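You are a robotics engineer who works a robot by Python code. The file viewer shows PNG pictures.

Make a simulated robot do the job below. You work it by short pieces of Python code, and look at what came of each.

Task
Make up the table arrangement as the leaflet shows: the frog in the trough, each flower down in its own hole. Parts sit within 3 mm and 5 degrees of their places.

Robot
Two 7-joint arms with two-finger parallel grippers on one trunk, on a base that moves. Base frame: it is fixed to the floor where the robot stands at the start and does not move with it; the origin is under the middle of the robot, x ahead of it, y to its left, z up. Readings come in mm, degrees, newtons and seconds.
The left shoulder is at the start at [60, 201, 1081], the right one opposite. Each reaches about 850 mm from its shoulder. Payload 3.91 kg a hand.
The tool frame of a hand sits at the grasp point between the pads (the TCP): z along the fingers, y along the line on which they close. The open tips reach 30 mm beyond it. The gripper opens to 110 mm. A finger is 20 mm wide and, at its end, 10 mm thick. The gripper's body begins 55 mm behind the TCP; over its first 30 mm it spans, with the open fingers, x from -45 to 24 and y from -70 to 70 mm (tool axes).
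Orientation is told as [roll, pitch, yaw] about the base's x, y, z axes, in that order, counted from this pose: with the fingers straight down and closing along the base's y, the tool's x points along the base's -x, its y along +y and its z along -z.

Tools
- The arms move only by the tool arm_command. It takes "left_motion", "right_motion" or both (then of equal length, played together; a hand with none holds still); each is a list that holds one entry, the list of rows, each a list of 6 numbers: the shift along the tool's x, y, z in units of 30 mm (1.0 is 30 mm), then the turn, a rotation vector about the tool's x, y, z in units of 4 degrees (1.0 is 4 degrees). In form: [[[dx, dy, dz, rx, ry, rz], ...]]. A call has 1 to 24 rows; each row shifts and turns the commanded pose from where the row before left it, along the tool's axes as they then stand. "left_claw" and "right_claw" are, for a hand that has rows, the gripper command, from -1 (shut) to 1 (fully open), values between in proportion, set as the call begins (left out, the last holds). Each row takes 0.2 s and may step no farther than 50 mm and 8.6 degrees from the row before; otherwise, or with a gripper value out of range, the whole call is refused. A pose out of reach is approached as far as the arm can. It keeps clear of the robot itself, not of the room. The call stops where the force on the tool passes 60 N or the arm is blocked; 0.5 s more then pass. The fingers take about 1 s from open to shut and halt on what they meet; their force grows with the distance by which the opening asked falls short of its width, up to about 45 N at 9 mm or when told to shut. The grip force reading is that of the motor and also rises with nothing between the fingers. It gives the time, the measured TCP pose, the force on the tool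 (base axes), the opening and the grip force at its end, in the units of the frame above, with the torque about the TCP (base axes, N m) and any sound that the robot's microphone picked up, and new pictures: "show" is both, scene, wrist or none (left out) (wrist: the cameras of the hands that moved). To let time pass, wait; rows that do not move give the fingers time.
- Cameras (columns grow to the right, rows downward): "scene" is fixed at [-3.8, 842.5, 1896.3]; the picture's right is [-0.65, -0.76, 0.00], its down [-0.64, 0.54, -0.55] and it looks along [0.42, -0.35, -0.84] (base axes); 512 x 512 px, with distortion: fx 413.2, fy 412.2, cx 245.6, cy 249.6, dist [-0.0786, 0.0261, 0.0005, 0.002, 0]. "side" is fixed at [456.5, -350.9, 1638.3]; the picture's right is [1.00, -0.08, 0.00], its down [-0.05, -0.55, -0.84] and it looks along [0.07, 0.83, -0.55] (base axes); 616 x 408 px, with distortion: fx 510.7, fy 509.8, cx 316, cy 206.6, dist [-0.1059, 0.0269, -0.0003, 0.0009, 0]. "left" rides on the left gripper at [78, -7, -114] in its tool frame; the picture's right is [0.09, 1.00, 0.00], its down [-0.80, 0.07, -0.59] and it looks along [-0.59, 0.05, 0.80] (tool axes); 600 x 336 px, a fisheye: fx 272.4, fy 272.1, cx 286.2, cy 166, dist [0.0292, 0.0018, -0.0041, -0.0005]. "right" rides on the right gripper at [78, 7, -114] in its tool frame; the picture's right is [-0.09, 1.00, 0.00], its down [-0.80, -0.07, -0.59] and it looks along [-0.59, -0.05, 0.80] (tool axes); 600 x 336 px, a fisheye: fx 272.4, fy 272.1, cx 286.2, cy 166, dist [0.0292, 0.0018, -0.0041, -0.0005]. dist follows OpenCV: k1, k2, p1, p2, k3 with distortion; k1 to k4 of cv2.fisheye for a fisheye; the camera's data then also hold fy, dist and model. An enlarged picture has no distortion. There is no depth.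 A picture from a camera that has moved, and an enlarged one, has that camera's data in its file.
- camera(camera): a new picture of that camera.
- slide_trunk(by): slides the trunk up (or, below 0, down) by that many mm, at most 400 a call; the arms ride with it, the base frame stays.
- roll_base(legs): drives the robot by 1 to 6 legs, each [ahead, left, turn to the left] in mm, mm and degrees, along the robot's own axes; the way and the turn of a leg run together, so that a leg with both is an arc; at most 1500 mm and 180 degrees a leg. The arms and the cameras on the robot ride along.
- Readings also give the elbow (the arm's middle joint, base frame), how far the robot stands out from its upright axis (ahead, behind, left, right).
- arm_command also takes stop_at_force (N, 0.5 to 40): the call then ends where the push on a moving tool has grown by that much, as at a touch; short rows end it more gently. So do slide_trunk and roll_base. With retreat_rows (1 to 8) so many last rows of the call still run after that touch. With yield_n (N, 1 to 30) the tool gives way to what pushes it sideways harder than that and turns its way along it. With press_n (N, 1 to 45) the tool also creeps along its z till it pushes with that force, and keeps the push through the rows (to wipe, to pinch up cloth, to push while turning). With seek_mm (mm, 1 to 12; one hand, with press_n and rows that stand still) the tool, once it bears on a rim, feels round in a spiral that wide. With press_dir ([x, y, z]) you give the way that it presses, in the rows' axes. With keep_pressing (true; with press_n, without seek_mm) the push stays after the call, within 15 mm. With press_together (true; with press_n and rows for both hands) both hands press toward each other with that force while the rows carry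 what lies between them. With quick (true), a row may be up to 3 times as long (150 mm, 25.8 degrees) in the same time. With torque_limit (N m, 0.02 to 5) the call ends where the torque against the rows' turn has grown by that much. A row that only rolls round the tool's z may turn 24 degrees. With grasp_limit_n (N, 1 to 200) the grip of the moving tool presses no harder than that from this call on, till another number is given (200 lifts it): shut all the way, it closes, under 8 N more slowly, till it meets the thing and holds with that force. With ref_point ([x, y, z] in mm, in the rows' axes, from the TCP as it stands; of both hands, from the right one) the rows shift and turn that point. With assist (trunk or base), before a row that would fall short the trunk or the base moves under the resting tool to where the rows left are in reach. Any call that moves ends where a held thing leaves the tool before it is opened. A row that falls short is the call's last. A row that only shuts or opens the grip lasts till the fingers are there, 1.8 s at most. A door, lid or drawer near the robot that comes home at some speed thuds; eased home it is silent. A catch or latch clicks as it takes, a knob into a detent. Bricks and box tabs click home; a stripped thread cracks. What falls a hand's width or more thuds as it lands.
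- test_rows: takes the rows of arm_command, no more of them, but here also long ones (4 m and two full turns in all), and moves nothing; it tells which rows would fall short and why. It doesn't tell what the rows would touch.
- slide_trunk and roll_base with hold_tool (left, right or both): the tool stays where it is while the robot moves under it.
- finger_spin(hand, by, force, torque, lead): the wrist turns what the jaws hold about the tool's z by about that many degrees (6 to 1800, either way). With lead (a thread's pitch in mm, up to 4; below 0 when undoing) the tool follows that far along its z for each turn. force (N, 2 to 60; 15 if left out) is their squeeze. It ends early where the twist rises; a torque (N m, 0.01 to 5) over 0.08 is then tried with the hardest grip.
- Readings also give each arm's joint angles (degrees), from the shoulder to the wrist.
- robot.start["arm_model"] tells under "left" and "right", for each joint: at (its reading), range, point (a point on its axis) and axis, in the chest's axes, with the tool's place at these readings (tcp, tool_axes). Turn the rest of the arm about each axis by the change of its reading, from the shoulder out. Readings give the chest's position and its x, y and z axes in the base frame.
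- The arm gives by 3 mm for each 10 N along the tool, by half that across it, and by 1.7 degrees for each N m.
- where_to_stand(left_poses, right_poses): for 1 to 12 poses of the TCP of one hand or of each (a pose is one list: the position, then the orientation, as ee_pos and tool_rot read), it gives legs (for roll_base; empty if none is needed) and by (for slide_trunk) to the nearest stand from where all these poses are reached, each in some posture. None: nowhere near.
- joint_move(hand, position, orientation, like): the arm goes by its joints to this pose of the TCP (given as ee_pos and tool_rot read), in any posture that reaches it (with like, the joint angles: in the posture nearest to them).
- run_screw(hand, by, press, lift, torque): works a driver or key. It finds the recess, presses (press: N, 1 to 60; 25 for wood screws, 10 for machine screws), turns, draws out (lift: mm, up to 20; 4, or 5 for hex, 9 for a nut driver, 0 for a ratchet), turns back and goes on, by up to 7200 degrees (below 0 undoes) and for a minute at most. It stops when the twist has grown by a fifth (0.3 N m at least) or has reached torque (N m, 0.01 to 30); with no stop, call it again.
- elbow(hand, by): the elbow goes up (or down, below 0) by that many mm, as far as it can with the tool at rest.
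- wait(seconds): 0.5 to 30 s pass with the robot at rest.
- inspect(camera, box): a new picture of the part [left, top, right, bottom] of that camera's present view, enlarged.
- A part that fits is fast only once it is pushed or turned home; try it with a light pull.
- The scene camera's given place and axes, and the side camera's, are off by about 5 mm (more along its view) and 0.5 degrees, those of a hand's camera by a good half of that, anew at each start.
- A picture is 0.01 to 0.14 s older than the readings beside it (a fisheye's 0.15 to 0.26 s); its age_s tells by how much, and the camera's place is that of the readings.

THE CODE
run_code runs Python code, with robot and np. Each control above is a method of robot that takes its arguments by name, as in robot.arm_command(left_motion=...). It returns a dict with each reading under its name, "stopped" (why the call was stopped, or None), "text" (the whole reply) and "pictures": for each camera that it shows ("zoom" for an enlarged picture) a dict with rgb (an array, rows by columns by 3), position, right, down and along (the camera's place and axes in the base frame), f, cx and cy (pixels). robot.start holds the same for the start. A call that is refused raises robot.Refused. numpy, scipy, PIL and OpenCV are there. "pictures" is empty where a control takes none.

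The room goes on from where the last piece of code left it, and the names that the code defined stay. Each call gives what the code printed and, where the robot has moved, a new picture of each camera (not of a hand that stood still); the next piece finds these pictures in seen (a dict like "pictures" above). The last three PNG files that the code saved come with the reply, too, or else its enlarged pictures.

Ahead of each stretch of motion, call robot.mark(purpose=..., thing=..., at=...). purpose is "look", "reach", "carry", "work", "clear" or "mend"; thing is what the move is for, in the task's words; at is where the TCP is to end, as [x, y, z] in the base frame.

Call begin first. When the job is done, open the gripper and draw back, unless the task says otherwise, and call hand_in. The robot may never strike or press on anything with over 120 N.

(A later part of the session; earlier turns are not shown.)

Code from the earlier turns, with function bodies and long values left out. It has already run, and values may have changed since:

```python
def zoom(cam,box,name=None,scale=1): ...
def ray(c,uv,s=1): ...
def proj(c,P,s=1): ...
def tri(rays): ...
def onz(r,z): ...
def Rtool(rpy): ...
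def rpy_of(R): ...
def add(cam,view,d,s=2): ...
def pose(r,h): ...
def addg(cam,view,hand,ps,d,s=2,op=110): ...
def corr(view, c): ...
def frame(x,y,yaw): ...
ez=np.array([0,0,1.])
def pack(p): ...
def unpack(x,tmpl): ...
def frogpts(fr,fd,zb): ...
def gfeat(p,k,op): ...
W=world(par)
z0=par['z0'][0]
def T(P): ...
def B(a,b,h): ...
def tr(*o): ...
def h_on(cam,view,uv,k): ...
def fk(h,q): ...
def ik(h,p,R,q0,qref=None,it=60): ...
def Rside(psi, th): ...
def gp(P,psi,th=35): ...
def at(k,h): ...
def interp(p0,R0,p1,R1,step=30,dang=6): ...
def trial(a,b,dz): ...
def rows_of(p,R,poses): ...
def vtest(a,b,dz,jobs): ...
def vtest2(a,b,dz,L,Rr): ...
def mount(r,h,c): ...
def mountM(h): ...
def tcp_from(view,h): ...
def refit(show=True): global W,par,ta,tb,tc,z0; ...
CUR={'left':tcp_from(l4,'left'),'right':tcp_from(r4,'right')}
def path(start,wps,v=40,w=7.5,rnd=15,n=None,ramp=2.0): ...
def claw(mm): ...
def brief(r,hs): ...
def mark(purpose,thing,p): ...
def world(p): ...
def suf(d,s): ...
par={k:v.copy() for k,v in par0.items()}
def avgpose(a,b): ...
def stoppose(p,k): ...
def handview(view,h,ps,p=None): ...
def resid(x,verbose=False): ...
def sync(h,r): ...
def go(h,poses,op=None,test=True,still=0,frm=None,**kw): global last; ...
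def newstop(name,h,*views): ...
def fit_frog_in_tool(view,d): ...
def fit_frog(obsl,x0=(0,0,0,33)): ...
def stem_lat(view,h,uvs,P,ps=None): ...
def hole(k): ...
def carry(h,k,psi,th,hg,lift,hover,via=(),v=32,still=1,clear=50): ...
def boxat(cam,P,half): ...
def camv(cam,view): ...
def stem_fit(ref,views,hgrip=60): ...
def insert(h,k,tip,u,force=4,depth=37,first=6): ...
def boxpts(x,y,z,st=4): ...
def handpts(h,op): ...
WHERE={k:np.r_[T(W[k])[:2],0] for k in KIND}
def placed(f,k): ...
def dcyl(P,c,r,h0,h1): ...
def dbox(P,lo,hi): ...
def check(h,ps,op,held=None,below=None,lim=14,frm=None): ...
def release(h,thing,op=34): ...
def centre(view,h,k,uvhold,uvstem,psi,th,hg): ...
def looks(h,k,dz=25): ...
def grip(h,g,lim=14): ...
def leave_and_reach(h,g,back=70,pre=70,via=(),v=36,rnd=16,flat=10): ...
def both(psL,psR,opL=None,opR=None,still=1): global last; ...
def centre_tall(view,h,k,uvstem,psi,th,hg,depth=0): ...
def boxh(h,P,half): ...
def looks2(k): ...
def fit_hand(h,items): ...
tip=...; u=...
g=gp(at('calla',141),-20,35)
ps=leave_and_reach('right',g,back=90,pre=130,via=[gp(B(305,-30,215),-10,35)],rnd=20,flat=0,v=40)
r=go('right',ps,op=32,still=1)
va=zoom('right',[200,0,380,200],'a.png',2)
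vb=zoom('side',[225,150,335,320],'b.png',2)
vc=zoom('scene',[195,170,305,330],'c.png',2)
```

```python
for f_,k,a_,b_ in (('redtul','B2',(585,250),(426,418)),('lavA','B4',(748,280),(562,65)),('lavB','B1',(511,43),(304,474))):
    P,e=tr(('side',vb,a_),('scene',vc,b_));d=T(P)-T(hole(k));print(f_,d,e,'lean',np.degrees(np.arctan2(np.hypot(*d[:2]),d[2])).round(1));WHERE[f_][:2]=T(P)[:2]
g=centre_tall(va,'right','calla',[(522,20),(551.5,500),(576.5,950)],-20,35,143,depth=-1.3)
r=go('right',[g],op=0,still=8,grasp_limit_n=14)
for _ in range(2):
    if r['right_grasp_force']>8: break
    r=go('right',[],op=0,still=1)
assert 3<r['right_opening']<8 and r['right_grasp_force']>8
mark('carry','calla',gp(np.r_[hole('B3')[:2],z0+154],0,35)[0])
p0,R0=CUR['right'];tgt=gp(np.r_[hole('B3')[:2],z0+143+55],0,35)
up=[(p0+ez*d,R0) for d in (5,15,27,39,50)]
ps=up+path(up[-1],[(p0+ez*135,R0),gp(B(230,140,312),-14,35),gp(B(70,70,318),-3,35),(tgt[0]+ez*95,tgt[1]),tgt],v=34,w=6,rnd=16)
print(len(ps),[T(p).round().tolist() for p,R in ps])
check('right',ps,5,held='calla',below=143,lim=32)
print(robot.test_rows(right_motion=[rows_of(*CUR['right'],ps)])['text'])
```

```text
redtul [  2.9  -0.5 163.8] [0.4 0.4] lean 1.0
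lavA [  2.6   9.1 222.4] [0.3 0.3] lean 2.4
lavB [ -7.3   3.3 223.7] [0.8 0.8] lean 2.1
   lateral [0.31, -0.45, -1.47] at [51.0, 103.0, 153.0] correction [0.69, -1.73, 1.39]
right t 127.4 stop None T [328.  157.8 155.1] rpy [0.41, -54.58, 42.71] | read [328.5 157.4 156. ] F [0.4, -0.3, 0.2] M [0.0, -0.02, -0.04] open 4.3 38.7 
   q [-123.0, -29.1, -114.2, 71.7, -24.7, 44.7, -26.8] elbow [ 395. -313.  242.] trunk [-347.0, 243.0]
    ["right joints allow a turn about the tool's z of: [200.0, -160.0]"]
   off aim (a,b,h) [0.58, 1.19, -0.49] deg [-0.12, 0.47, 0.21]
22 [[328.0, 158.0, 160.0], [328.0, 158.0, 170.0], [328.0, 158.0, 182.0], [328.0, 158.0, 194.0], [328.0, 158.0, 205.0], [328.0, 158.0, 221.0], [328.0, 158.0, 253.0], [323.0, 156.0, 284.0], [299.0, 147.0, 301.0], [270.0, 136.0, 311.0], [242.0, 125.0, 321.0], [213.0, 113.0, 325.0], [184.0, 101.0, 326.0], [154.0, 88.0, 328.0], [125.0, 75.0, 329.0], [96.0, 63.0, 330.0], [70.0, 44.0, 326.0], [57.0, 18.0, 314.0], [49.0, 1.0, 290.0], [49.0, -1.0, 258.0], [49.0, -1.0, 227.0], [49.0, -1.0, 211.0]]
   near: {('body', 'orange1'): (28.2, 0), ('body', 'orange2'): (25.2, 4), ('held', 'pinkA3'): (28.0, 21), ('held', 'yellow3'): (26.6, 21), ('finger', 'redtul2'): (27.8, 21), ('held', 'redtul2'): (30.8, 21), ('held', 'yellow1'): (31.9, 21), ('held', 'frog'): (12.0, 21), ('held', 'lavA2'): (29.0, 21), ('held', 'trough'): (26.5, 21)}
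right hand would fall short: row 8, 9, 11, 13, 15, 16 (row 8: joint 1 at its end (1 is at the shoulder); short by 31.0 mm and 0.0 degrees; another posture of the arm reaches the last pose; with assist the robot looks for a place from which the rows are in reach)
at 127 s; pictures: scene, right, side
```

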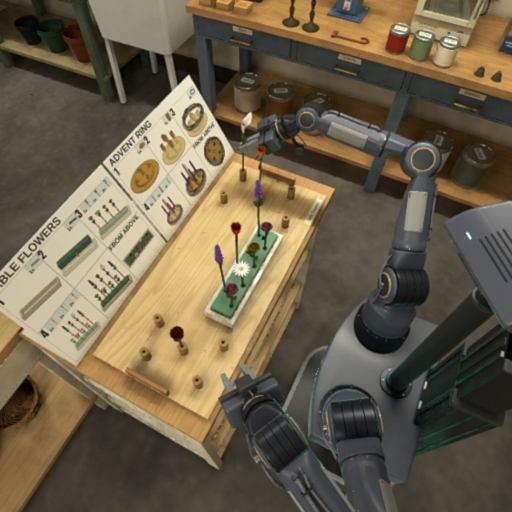

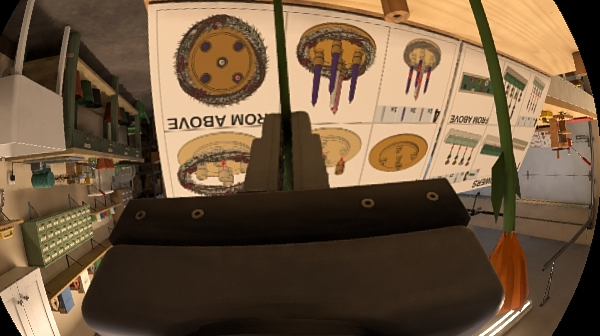

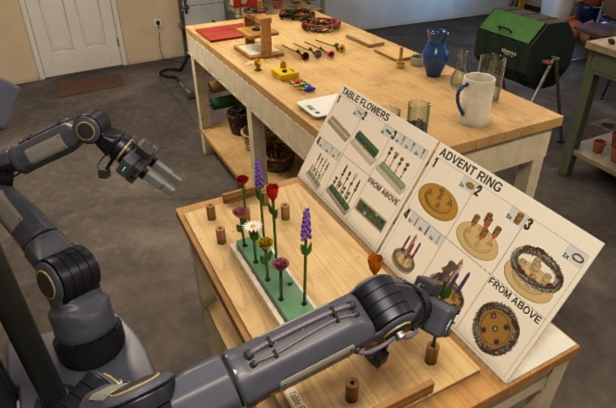

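```python
def trypath(wps):
    ps=up+path(up[-1],wps,v=34,w=6,rnd=16)
    print(len(ps),[T(p).round().tolist() for p,R in ps])
    check('right',ps,5,held='calla',below=143,lim=30)
    print(robot.test_rows(right_motion=[rows_of(*CUR['right'],ps)])['text']);return ps
psA=trypath([(p0+ez*68,R0),gp(B(322,50,255),-12,35),gp(B(235,-25,305),-6,35),gp(B(70,-25,322),0,35),(tgt[0]+ez*112,tgt[1]),tgt])
```

```text
24 [[328.0, 158.0, 160.0], [328.0, 158.0, 170.0], [328.0, 158.0, 182.0], [328.0, 158.0, 194.0], [328.0, 158.0, 205.0], [328.0, 151.0, 220.0], [327.0, 123.0, 235.0], [327.0, 93.0, 246.0], [326.0, 62.0, 257.0], [321.0, 33.0, 269.0], [301.0, 11.0, 282.0], [278.0, -8.0, 294.0], [255.0, -27.0, 307.0], [228.0, -41.0, 317.0], [196.0, -43.0, 322.0], [164.0, -43.0, 325.0], [132.0, -43.0, 328.0], [100.0, -43.0, 332.0], [69.0, -35.0, 332.0], [53.0, -9.0, 321.0], [49.0, -1.0, 291.0], [49.0, -1.0, 259.0], [49.0, -1.0, 227.0], [49.0, -1.0, 211.0]]
   near: {('body', 'orange1'): (28.2, 0), ('body', 'orange2'): (24.8, 5), ('held', 'pinkA4'): (27.9, 19), ('held', 'pinkA3'): (25.7, 20), ('held', 'yellow3'): (26.6, 20), ('finger', 'redtul2'): (27.8, 23), ('held', 'frog'): (12.0, 23), ('held', 'lavA2'): (29.0, 23), ('held', 'trough'): (26.5, 23)}
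every row is in reach
at 127 s; pictures: scene, side
```

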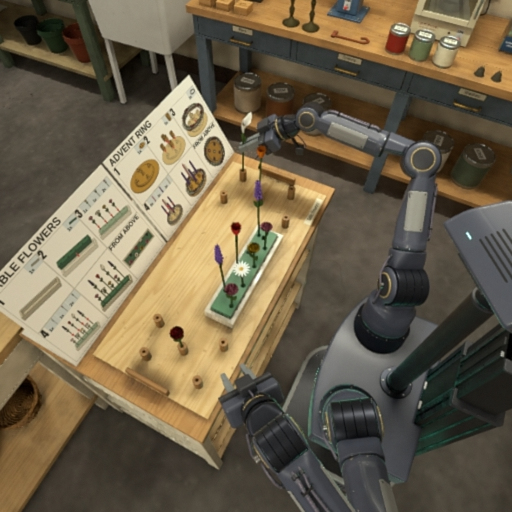

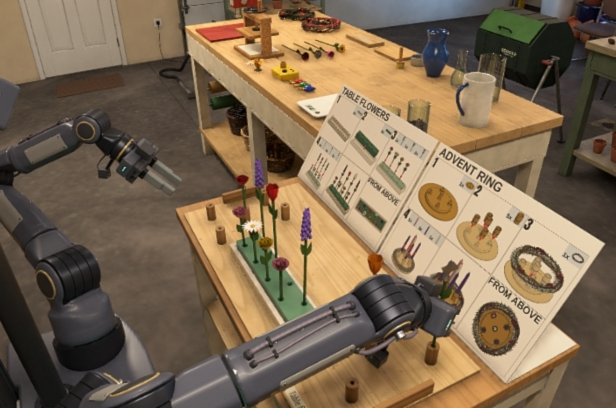

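```python
ps=[(p0+ez*d,R0) for d in (7,20,35,50)]+psA[5:]
r=go('right',ps,still=1)
va,vb,vc=looks2('B3')
```

```text
right t 133.2 stop None T [ 45.6  -0.8 208.7] rpy [-0.2, -55.52, 23.18] | read [ 45.1  -0.9 209. ] F [0.2, -0.4, 0.3] M [-0.01, 0.03, 0.01] open 5.3 15.6 
   q [-45.9, 2.5, -2.9, 103.2, -61.2, 53.2, 61.9] elbow [ 270. -392.  335.] trunk [-347.0, 243.0]
    ["right joints allow a turn about the tool's z of: [110.0, -230.0]"]
   off aim (a,b,h) [-3.12, -0.02, -1.96] deg [0.1, -0.52, 0.19]
left [707.6 250.3]
side [632.8 668.2]
scene [515.8 713.1]
at 133 s; pictures: scene, right, side, a.png, b.png, c.png
```

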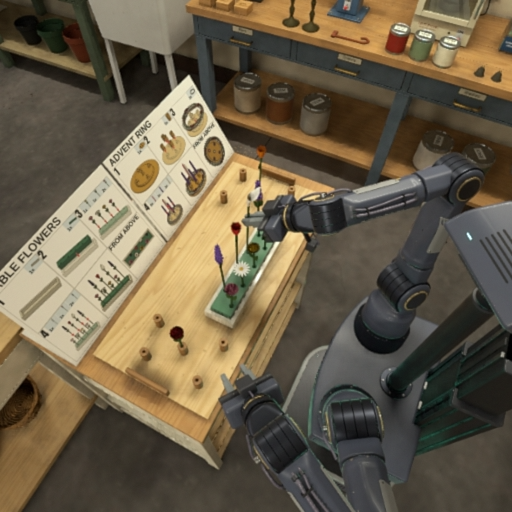

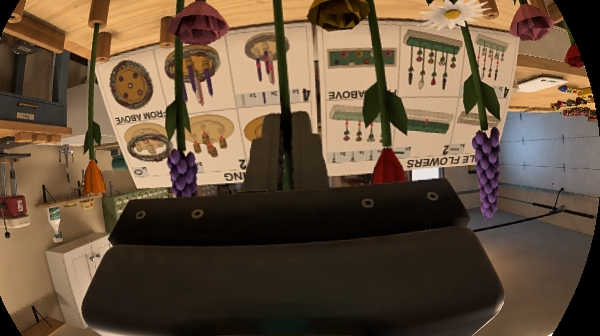

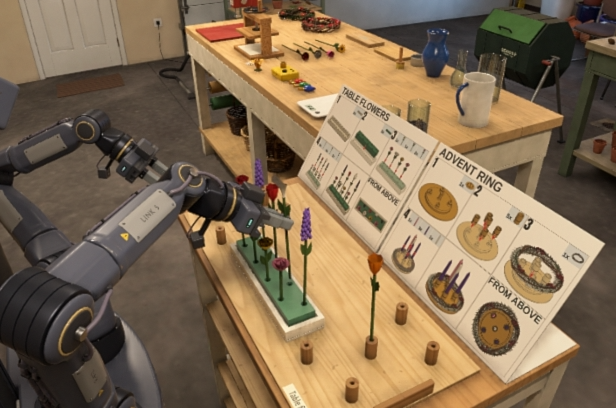

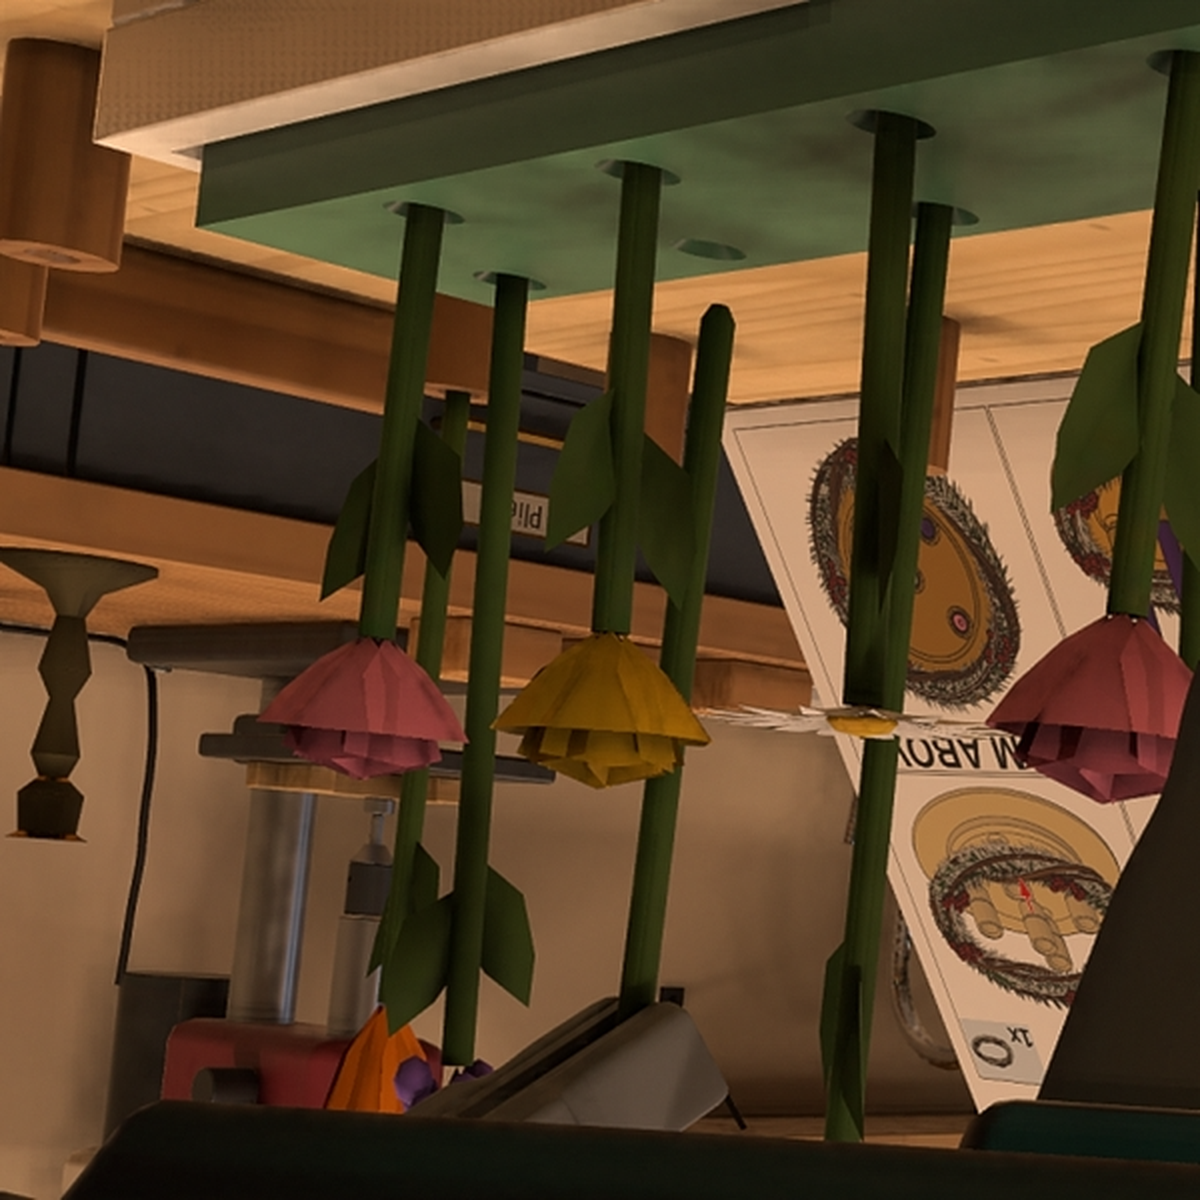

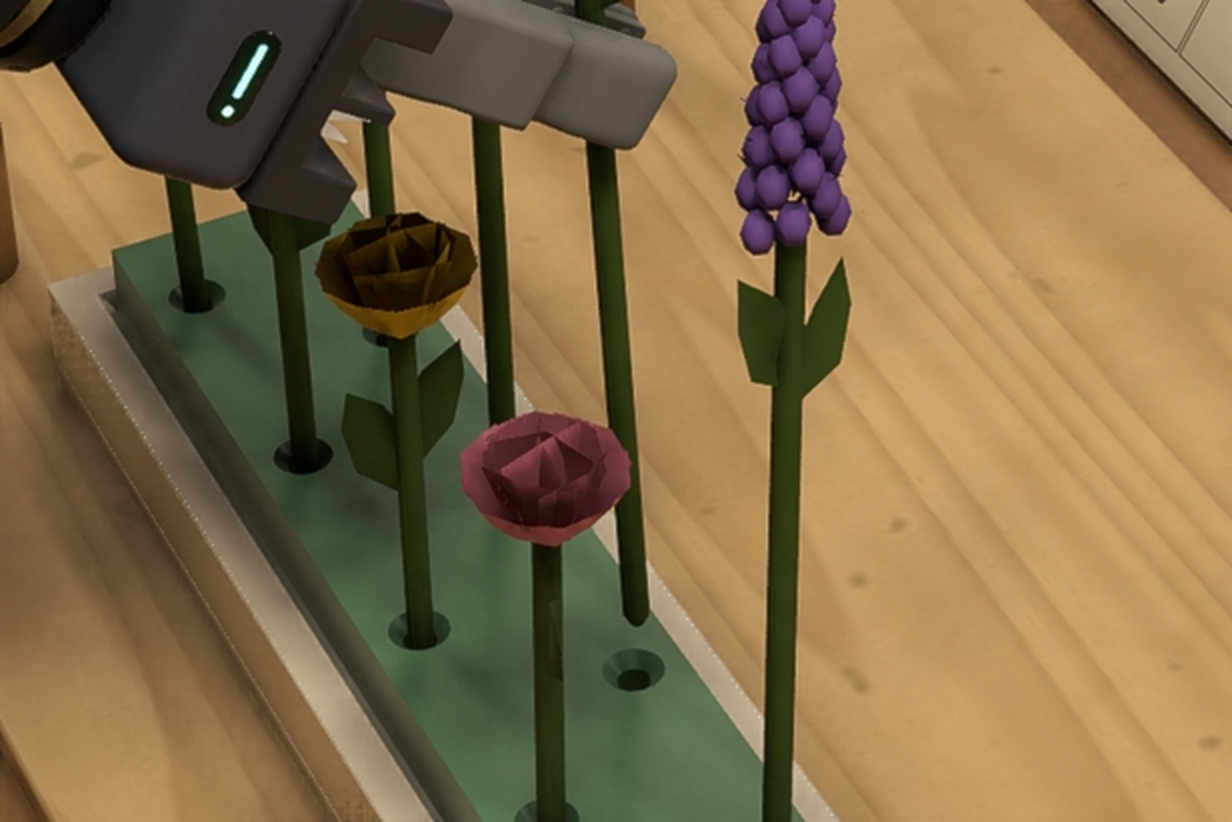

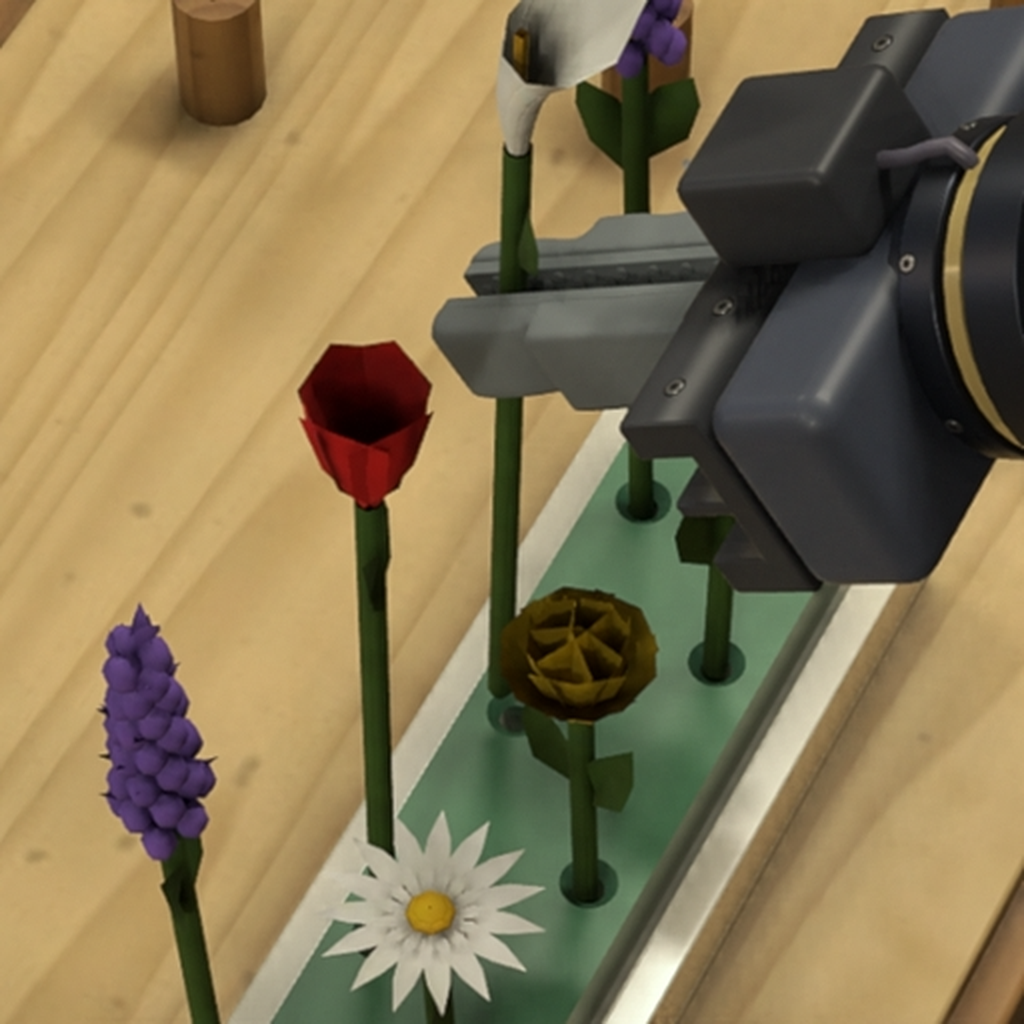

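```python
tip,u=stem_fit(hole('B3'),[('left',va,(709,249),[(716,340),(640,980)],(719,304)),('side',vb,(633,669),[(634.5,595),(601.5,165)],(637,623)),('scene',vc,None,[(517,165),(509,410),(502.5,600)],None)])
assert np.linalg.norm((tip-hole('B3'))[:2])<7 and u[2]>0.997
r=insert('right','B3',tip,u,first=4,force=6,depth=36)
va,vb,vc=looks2('B3')
```

```text
shift left [-0.07, -0.21, 0.27]
  shift side [-0.04, 0.11, 0.12]
tip off (a,b,h) [-2.11, 2.27, 10.14] lean (a,b) deg [-0.35, -1.39] res [-0.29, -0.67, -0.02, 0.04, -0.19, 0.05, 0.11, 0.02, -0.01, -0.01, 0.17, 0.36, 0.6]
right t 136.2 stop stopped in row 12 (right hand): the force on the tool changed by as much as was asked; the commanded pose now lies on the row's line, as far along as the tool got T [ 48.3  -0.9 167.4] rpy [0.36, -54.24, 22.34] | read [ 49.3  -0.6 167.1] F [0.6, -1.7, 2.3] M [-0.14, -0.08, -0.03] open 5.3 15.6 
   q [-44.4, 3.2, -3.9, 109.2, -64.5, 48.6, 67.8] elbow [ 266. -386.  335.] trunk [-348.0, 242.0]
    ["right joints allow a turn about the tool's z of: [100.0, -240.0]", "stopped in row 12 (right hand): the force on the tool changed by as much as was asked; the commanded pose now lies on the row's line, as far along as the tool got"]
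   off aim (a,b,h) [-0.27, -1.68, 4.45] deg [0.02, -0.11, -0.38]
   tip now rel. hole [-0.1, -1.4, -31.5]
left [707.6 250.3]
side [632.8 668.2]
scene [515.8 713.1]
at 137 s; pictures: scene, right, side, a.png, b.png, c.png
```

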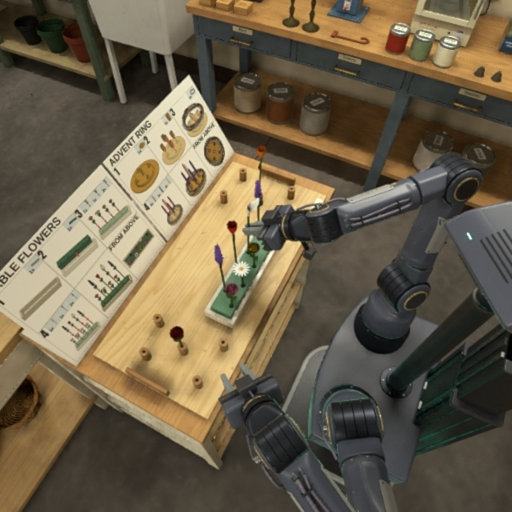

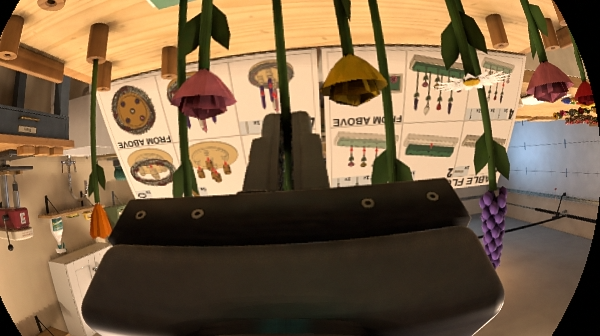

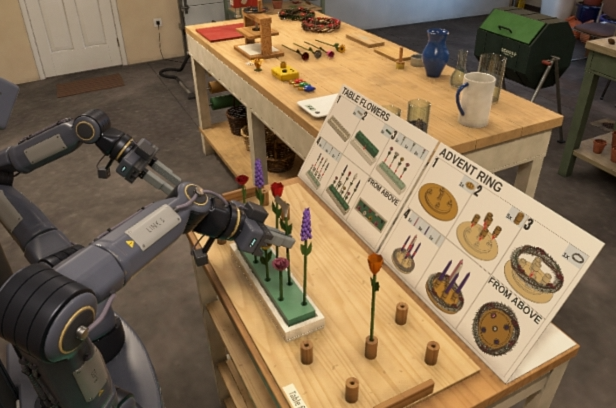

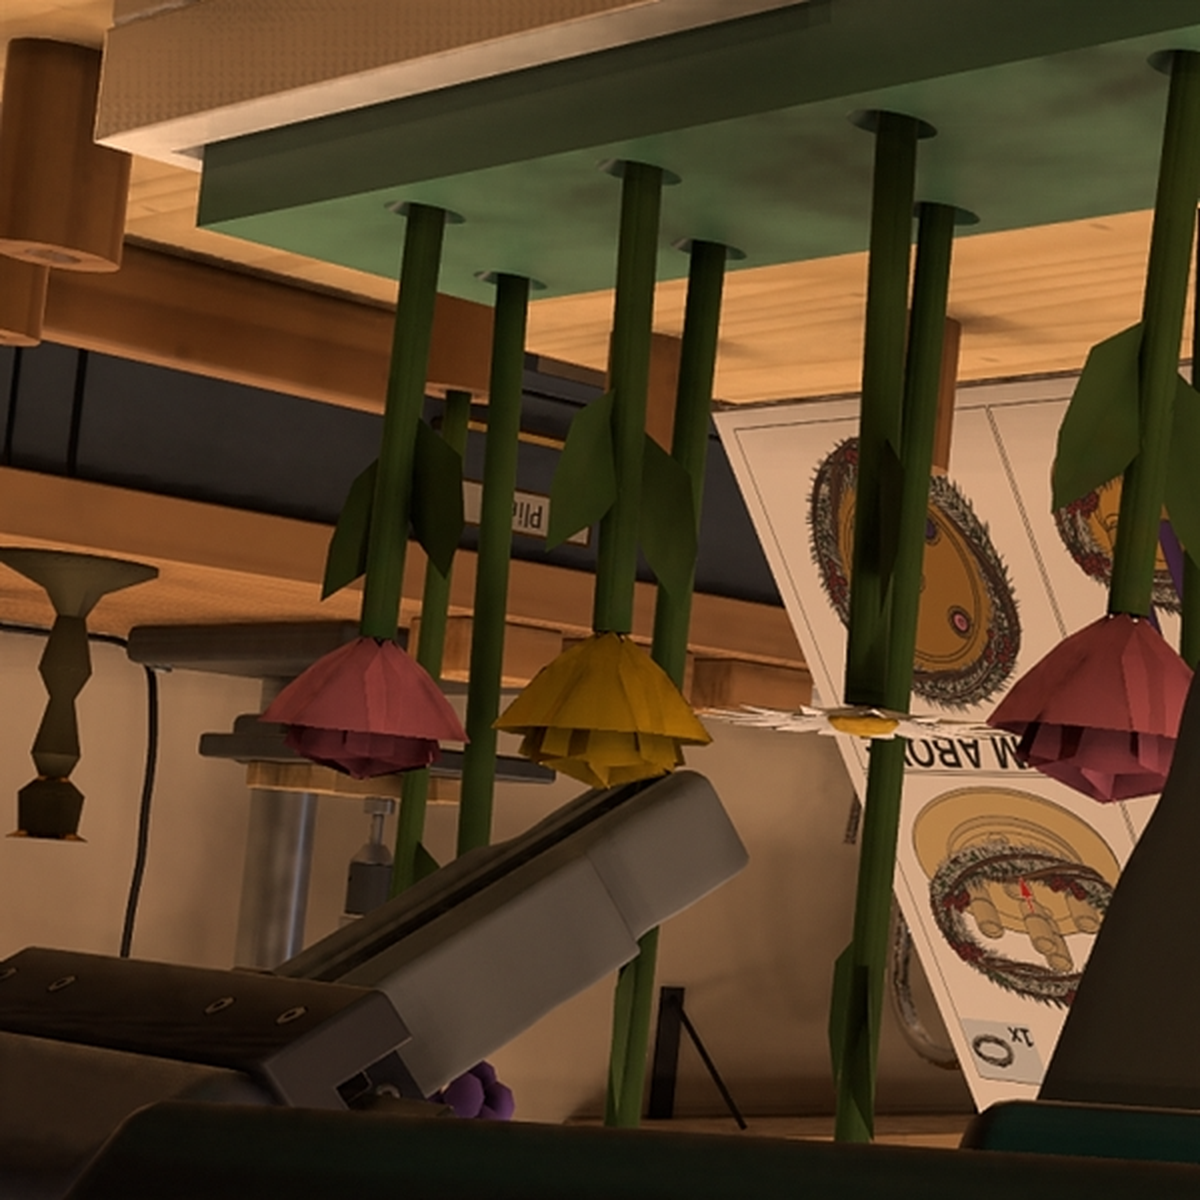

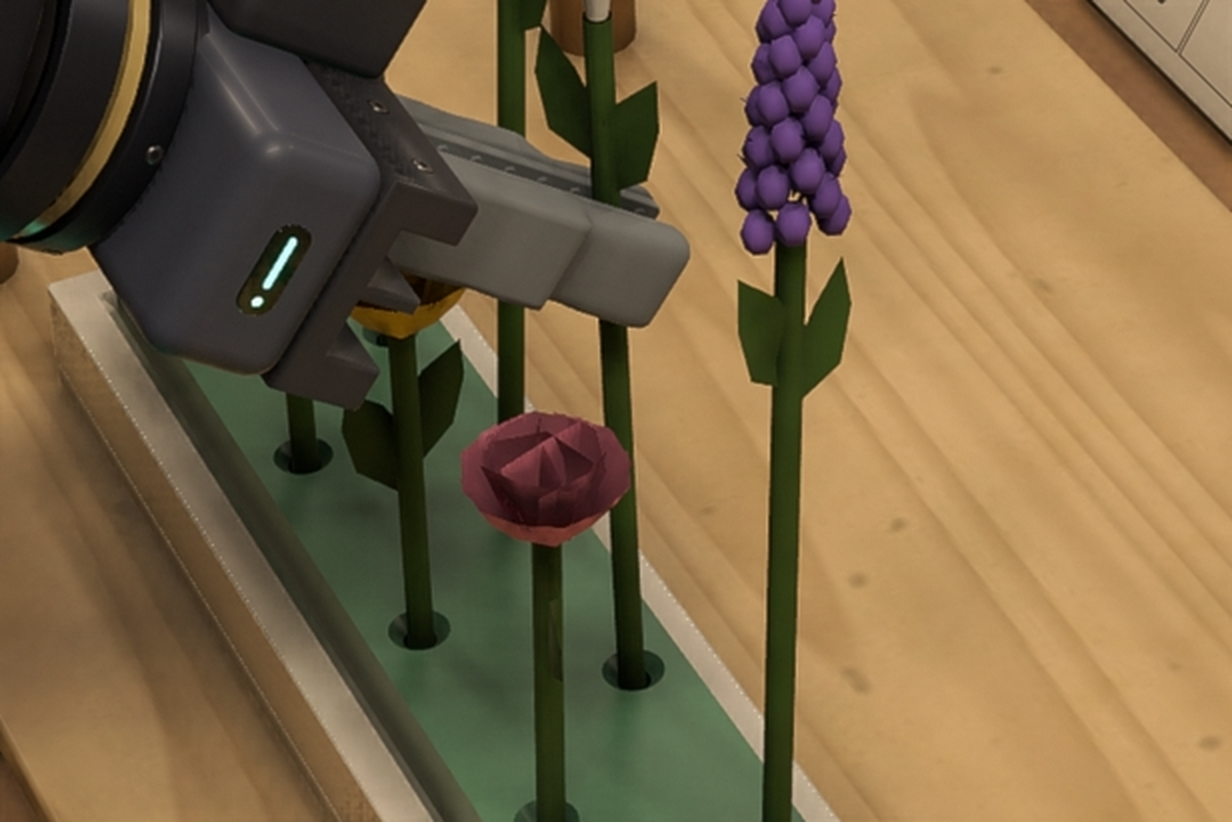

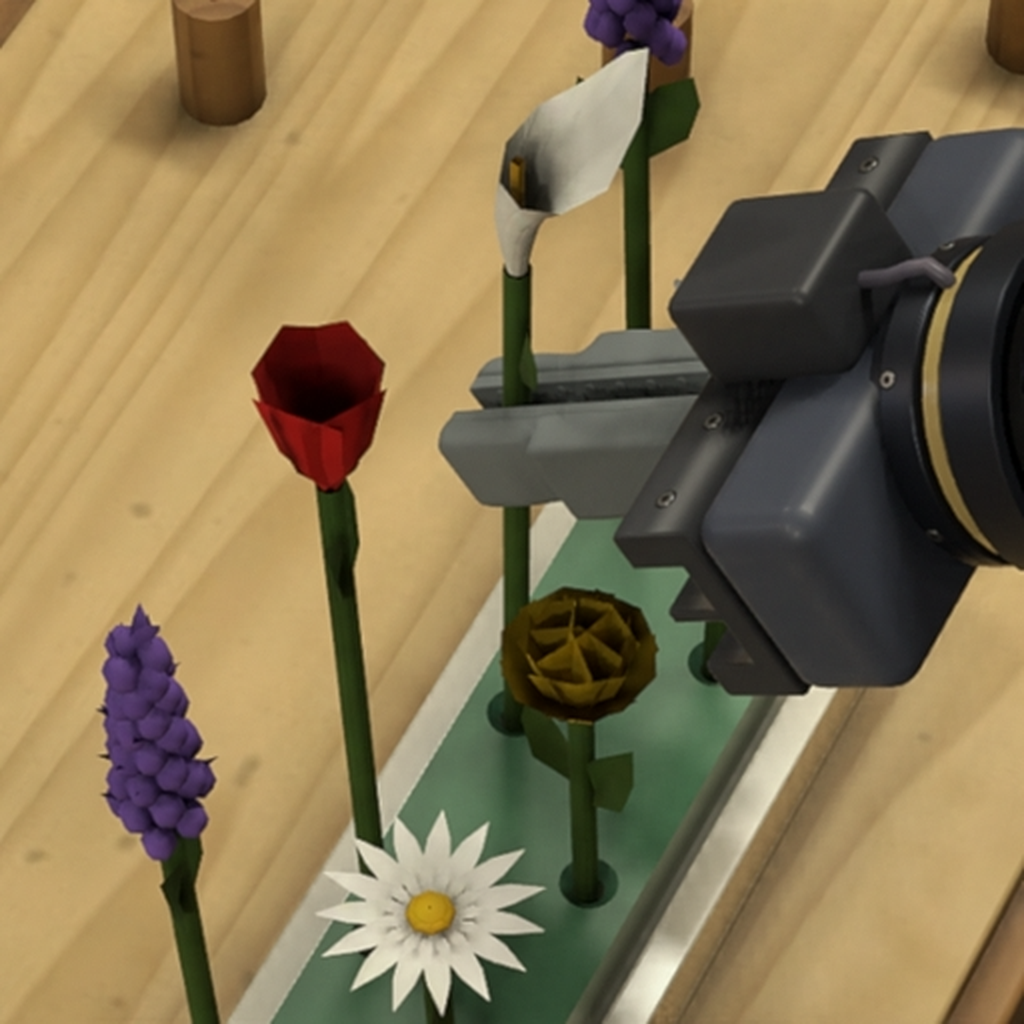

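```python
placed('calla','B3')
release('right','calla',op=28)
p0,R0=CUR['right']
parkR=gp(B(200,-150,215),0,35)
mark('clear','calla',parkR[0])
ps=path(CUR['right'],[(p0-R0[:,2]*100,R0),parkR],v=34,w=7,rnd=18,ramp=2.5)
check('right',ps,30,lim=15)
r=go('right',ps,still=1)
va=zoom('left',[100,55,240,215],'a.png',2)
vb=zoom('side',[225,150,335,320],'b.png',2)
vc=zoom('scene',[195,170,305,330],'c.png',2)
```

```text
right t 137.5 stop None T [ 49.8  -0.4 166.8] rpy [0.28, -54.24, 22.54] | read [ 50.4  -0.2 167.4] F [-0.2, 0.0, -0.5] M [0.01, -0.01, 0.04] open 27.9 0.1 
   q [-44.3, 3.2, -3.9, 109.3, -64.5, 48.5, 67.7] elbow [ 266. -385.  337.] trunk [-348.0, 242.0]
    ["right joints allow a turn about the tool's z of: [100.0, -240.0]"]
   near: {('finger', 'pinkA3'): (10.7, 0), ('finger', 'pinkA4'): (10.6, 1), ('finger', 'yellow3'): (11.4, 0), ('finger', 'yellow4'): (11.0, 0), ('finger', 'calla0'): (10.9, 0), ('finger', 'calla1'): (-0.9, 0)}
right t 139.9 stop None T [ 199.1 -168.1  227. ] rpy [-0.21, -54.86, 23.31] | read [ 199.8 -168.6  227. ] F [0.7, -0.2, -0.5] M [0.01, -0.01, -0.01] open 27.9 0.1 
   q [-51.0, -37.3, -0.2, 117.0, -51.8, 74.8, 42.4] elbow [ 404. -527.  209.] trunk [-348.0, 242.0]
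    ["right joints allow a turn about the tool's z of: [190.0, -230.0]"]
   off aim (a,b,h) [-0.93, -0.1, -0.65] deg [-0.16, 0.08, 0.31]
at 140 s; pictures: scene, right, side, a.png, b.png, c.png
```

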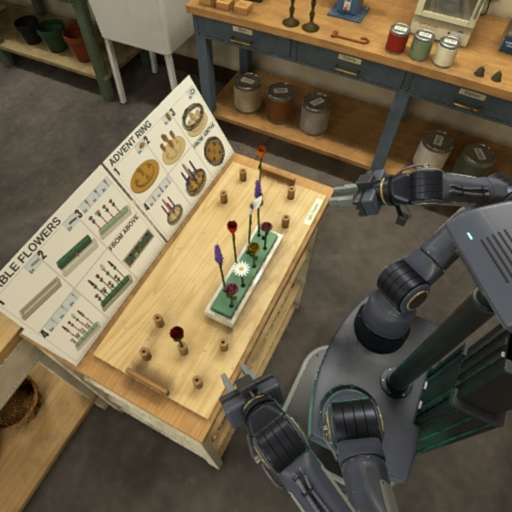

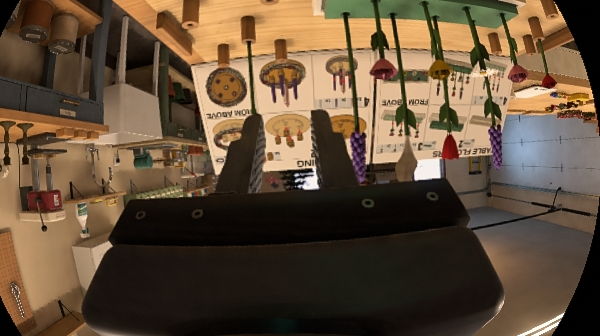

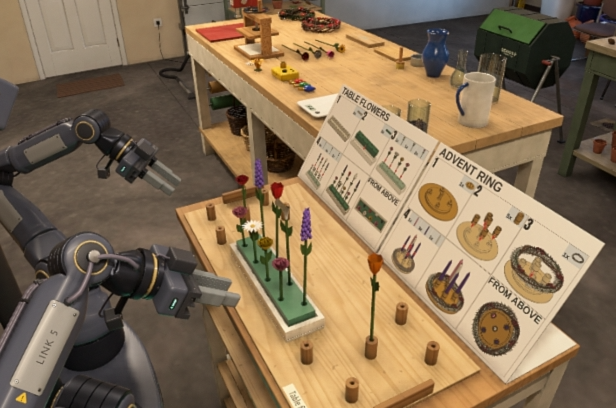

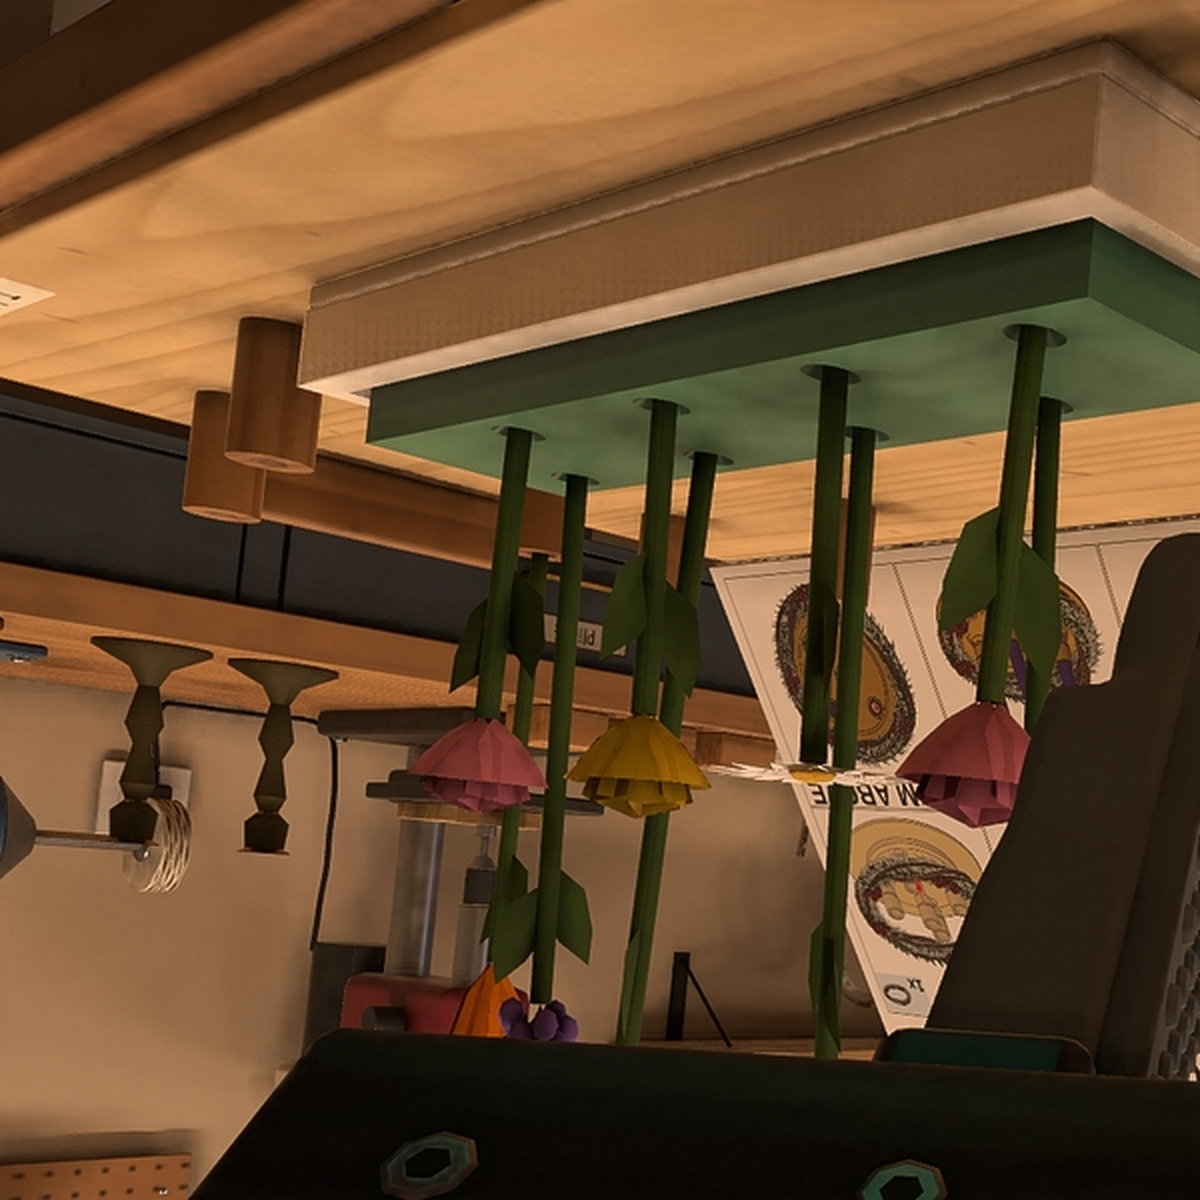

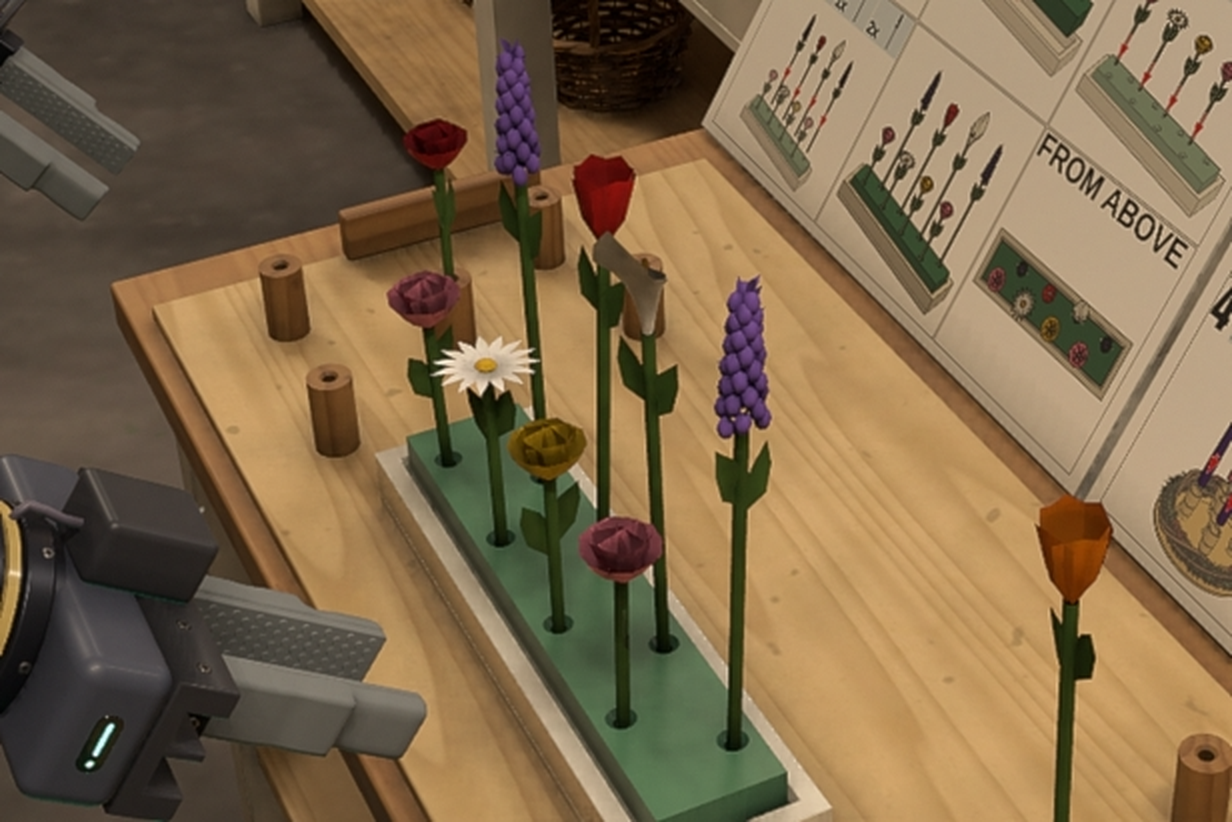

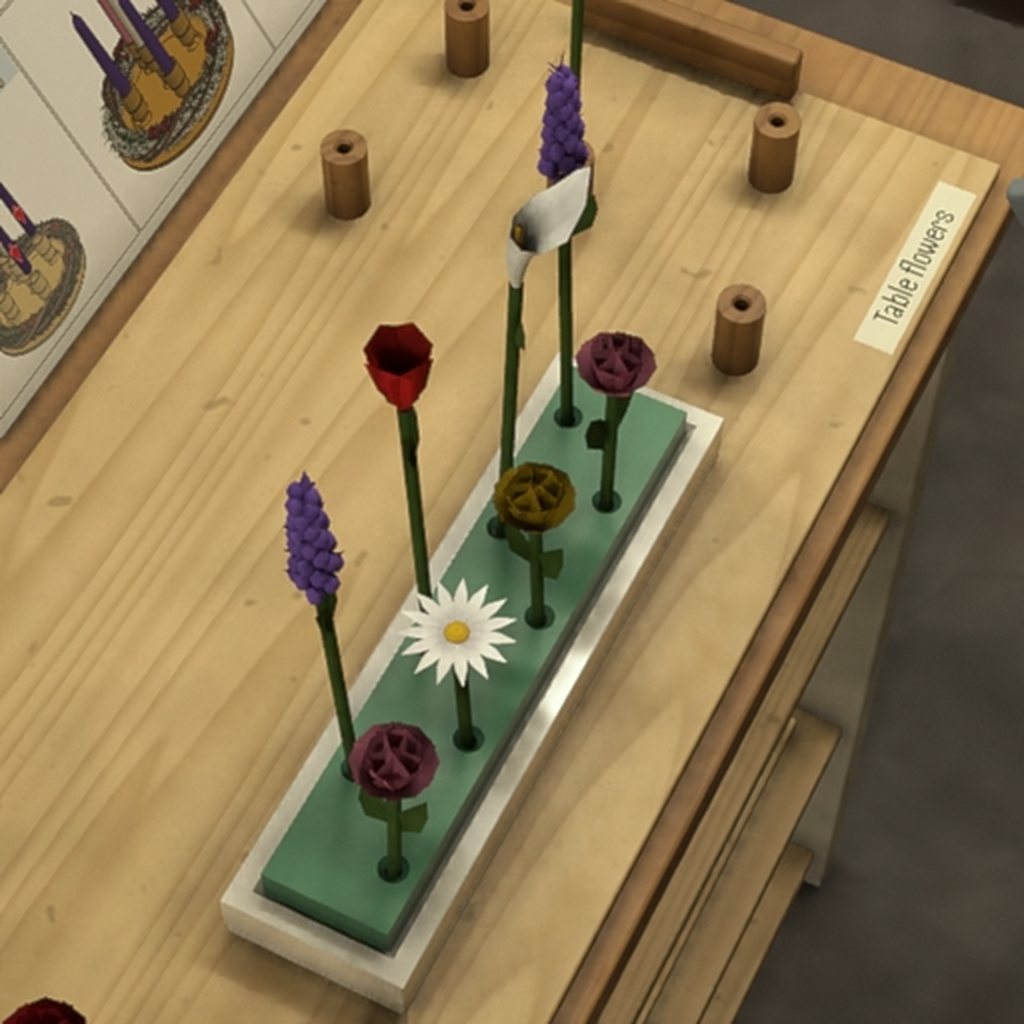

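```python
H0={'redtul':195.4,'calla':197.3,'lavA':254.1,'lavB':254.4,'daisy':123.5,'pinkB':128.6,'yellow':128.5,'pinkA':128.7}
for f_,k,a_,b_ in (('pinkB','F1',(423,293),(394,759)),('daisy','F2',(485,365),(456,631)),('yellow','F3',(547,441),(534,495)),('pinkA','F4',(621,543),(617,362)),
  ('lavB','B1',(511,43),(304,474)),('redtul','B2',(603,238),(405,409)),('calla','B3',(648,335),(515,287)),('lavA','B4',(748,280),(562,65))):
    P,e=tr(('side',vb,a_),('scene',vc,b_));d=T(P)-T(hole(k))
    print(f_,k,d,e.round(1),'lean<=',np.degrees(np.arctan2(np.hypot(*d[:2]),d[2])).round(1),'depth',round(H0[f_]-d[2],1))
print(fit_frog([('scene',vc,{'fFR':(687,409),'fFL':(387,931),'fBL':(260,876),'hF1':(393,869),'hF2':(468,738),'hF3':(539,616),'hF4':(606,500),'hB4':(568,415)}),
 ('side',vb,{'fFL':(407,435),'fBR':(786,772),'hF2':(501,538),'hF3':(558,623),'hF4':(621,718),'hB3':(664,643),'hB4':(733,740)})],x0=(0,0,0,8)))
for k,uv in (('tFR',(724,420)),('tFL',(404,990)),('tBL',(220,903))): print(k,proj(corr(vc,par['scene']),W[k],2)[0]-uv)
vr=zoom('right',[320,0,560,190],'a.png',2)
```

```text
pinkB F1 [ 0.9 -3.9 96. ] [0.3 0.3] lean<= 2.4 depth 32.6
daisy F2 [-4.1  1.7 92.6] [0.5 0.5] lean<= 2.7 depth 30.9
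yellow F3 [-2.5  2.3 96.1] [0.2 0.2] lean<= 2.0 depth 32.4
pinkA F4 [ 5.6  1.8 95.6] [0.3 0.3] lean<= 3.5 depth 33.1
lavB B1 [ -7.3   3.3 223.7] [0.8 0.8] lean<= 2.1 depth 30.7
redtul B2 [  1.6   7.9 166.2] [0.8 0.8] lean<= 2.8 depth 29.2
calla B3 [  5.9  -3.2 164.7] [0.2 0.2] lean<= 2.3 depth 32.6
lavA B4 [  2.6   9.1 222.4] [0.3 0.3] lean<= 2.4 depth 31.7
([-0.33, -0.07, 0.01, 8.03], array([-0. ,  2.5, -0.2,  2.4,  0.8, -2.7,  0.4, -1.4,  0.7,  0.1,  0.8,  0. ,  0.9,  0.7,  0.3,  1.2,  0.2,  0.8,  1.4, -1.1,  0.4, -0.6,  0.6,
        0.2,  0.4, -0.7,  0.5, -0. ,  0.2, -0.9]))
tFR [-0.8 -1.1]
tFL [-2.6 -1.7]
tBL [ 0.2 -2.2]
at 140 s; pictures: a.png
```

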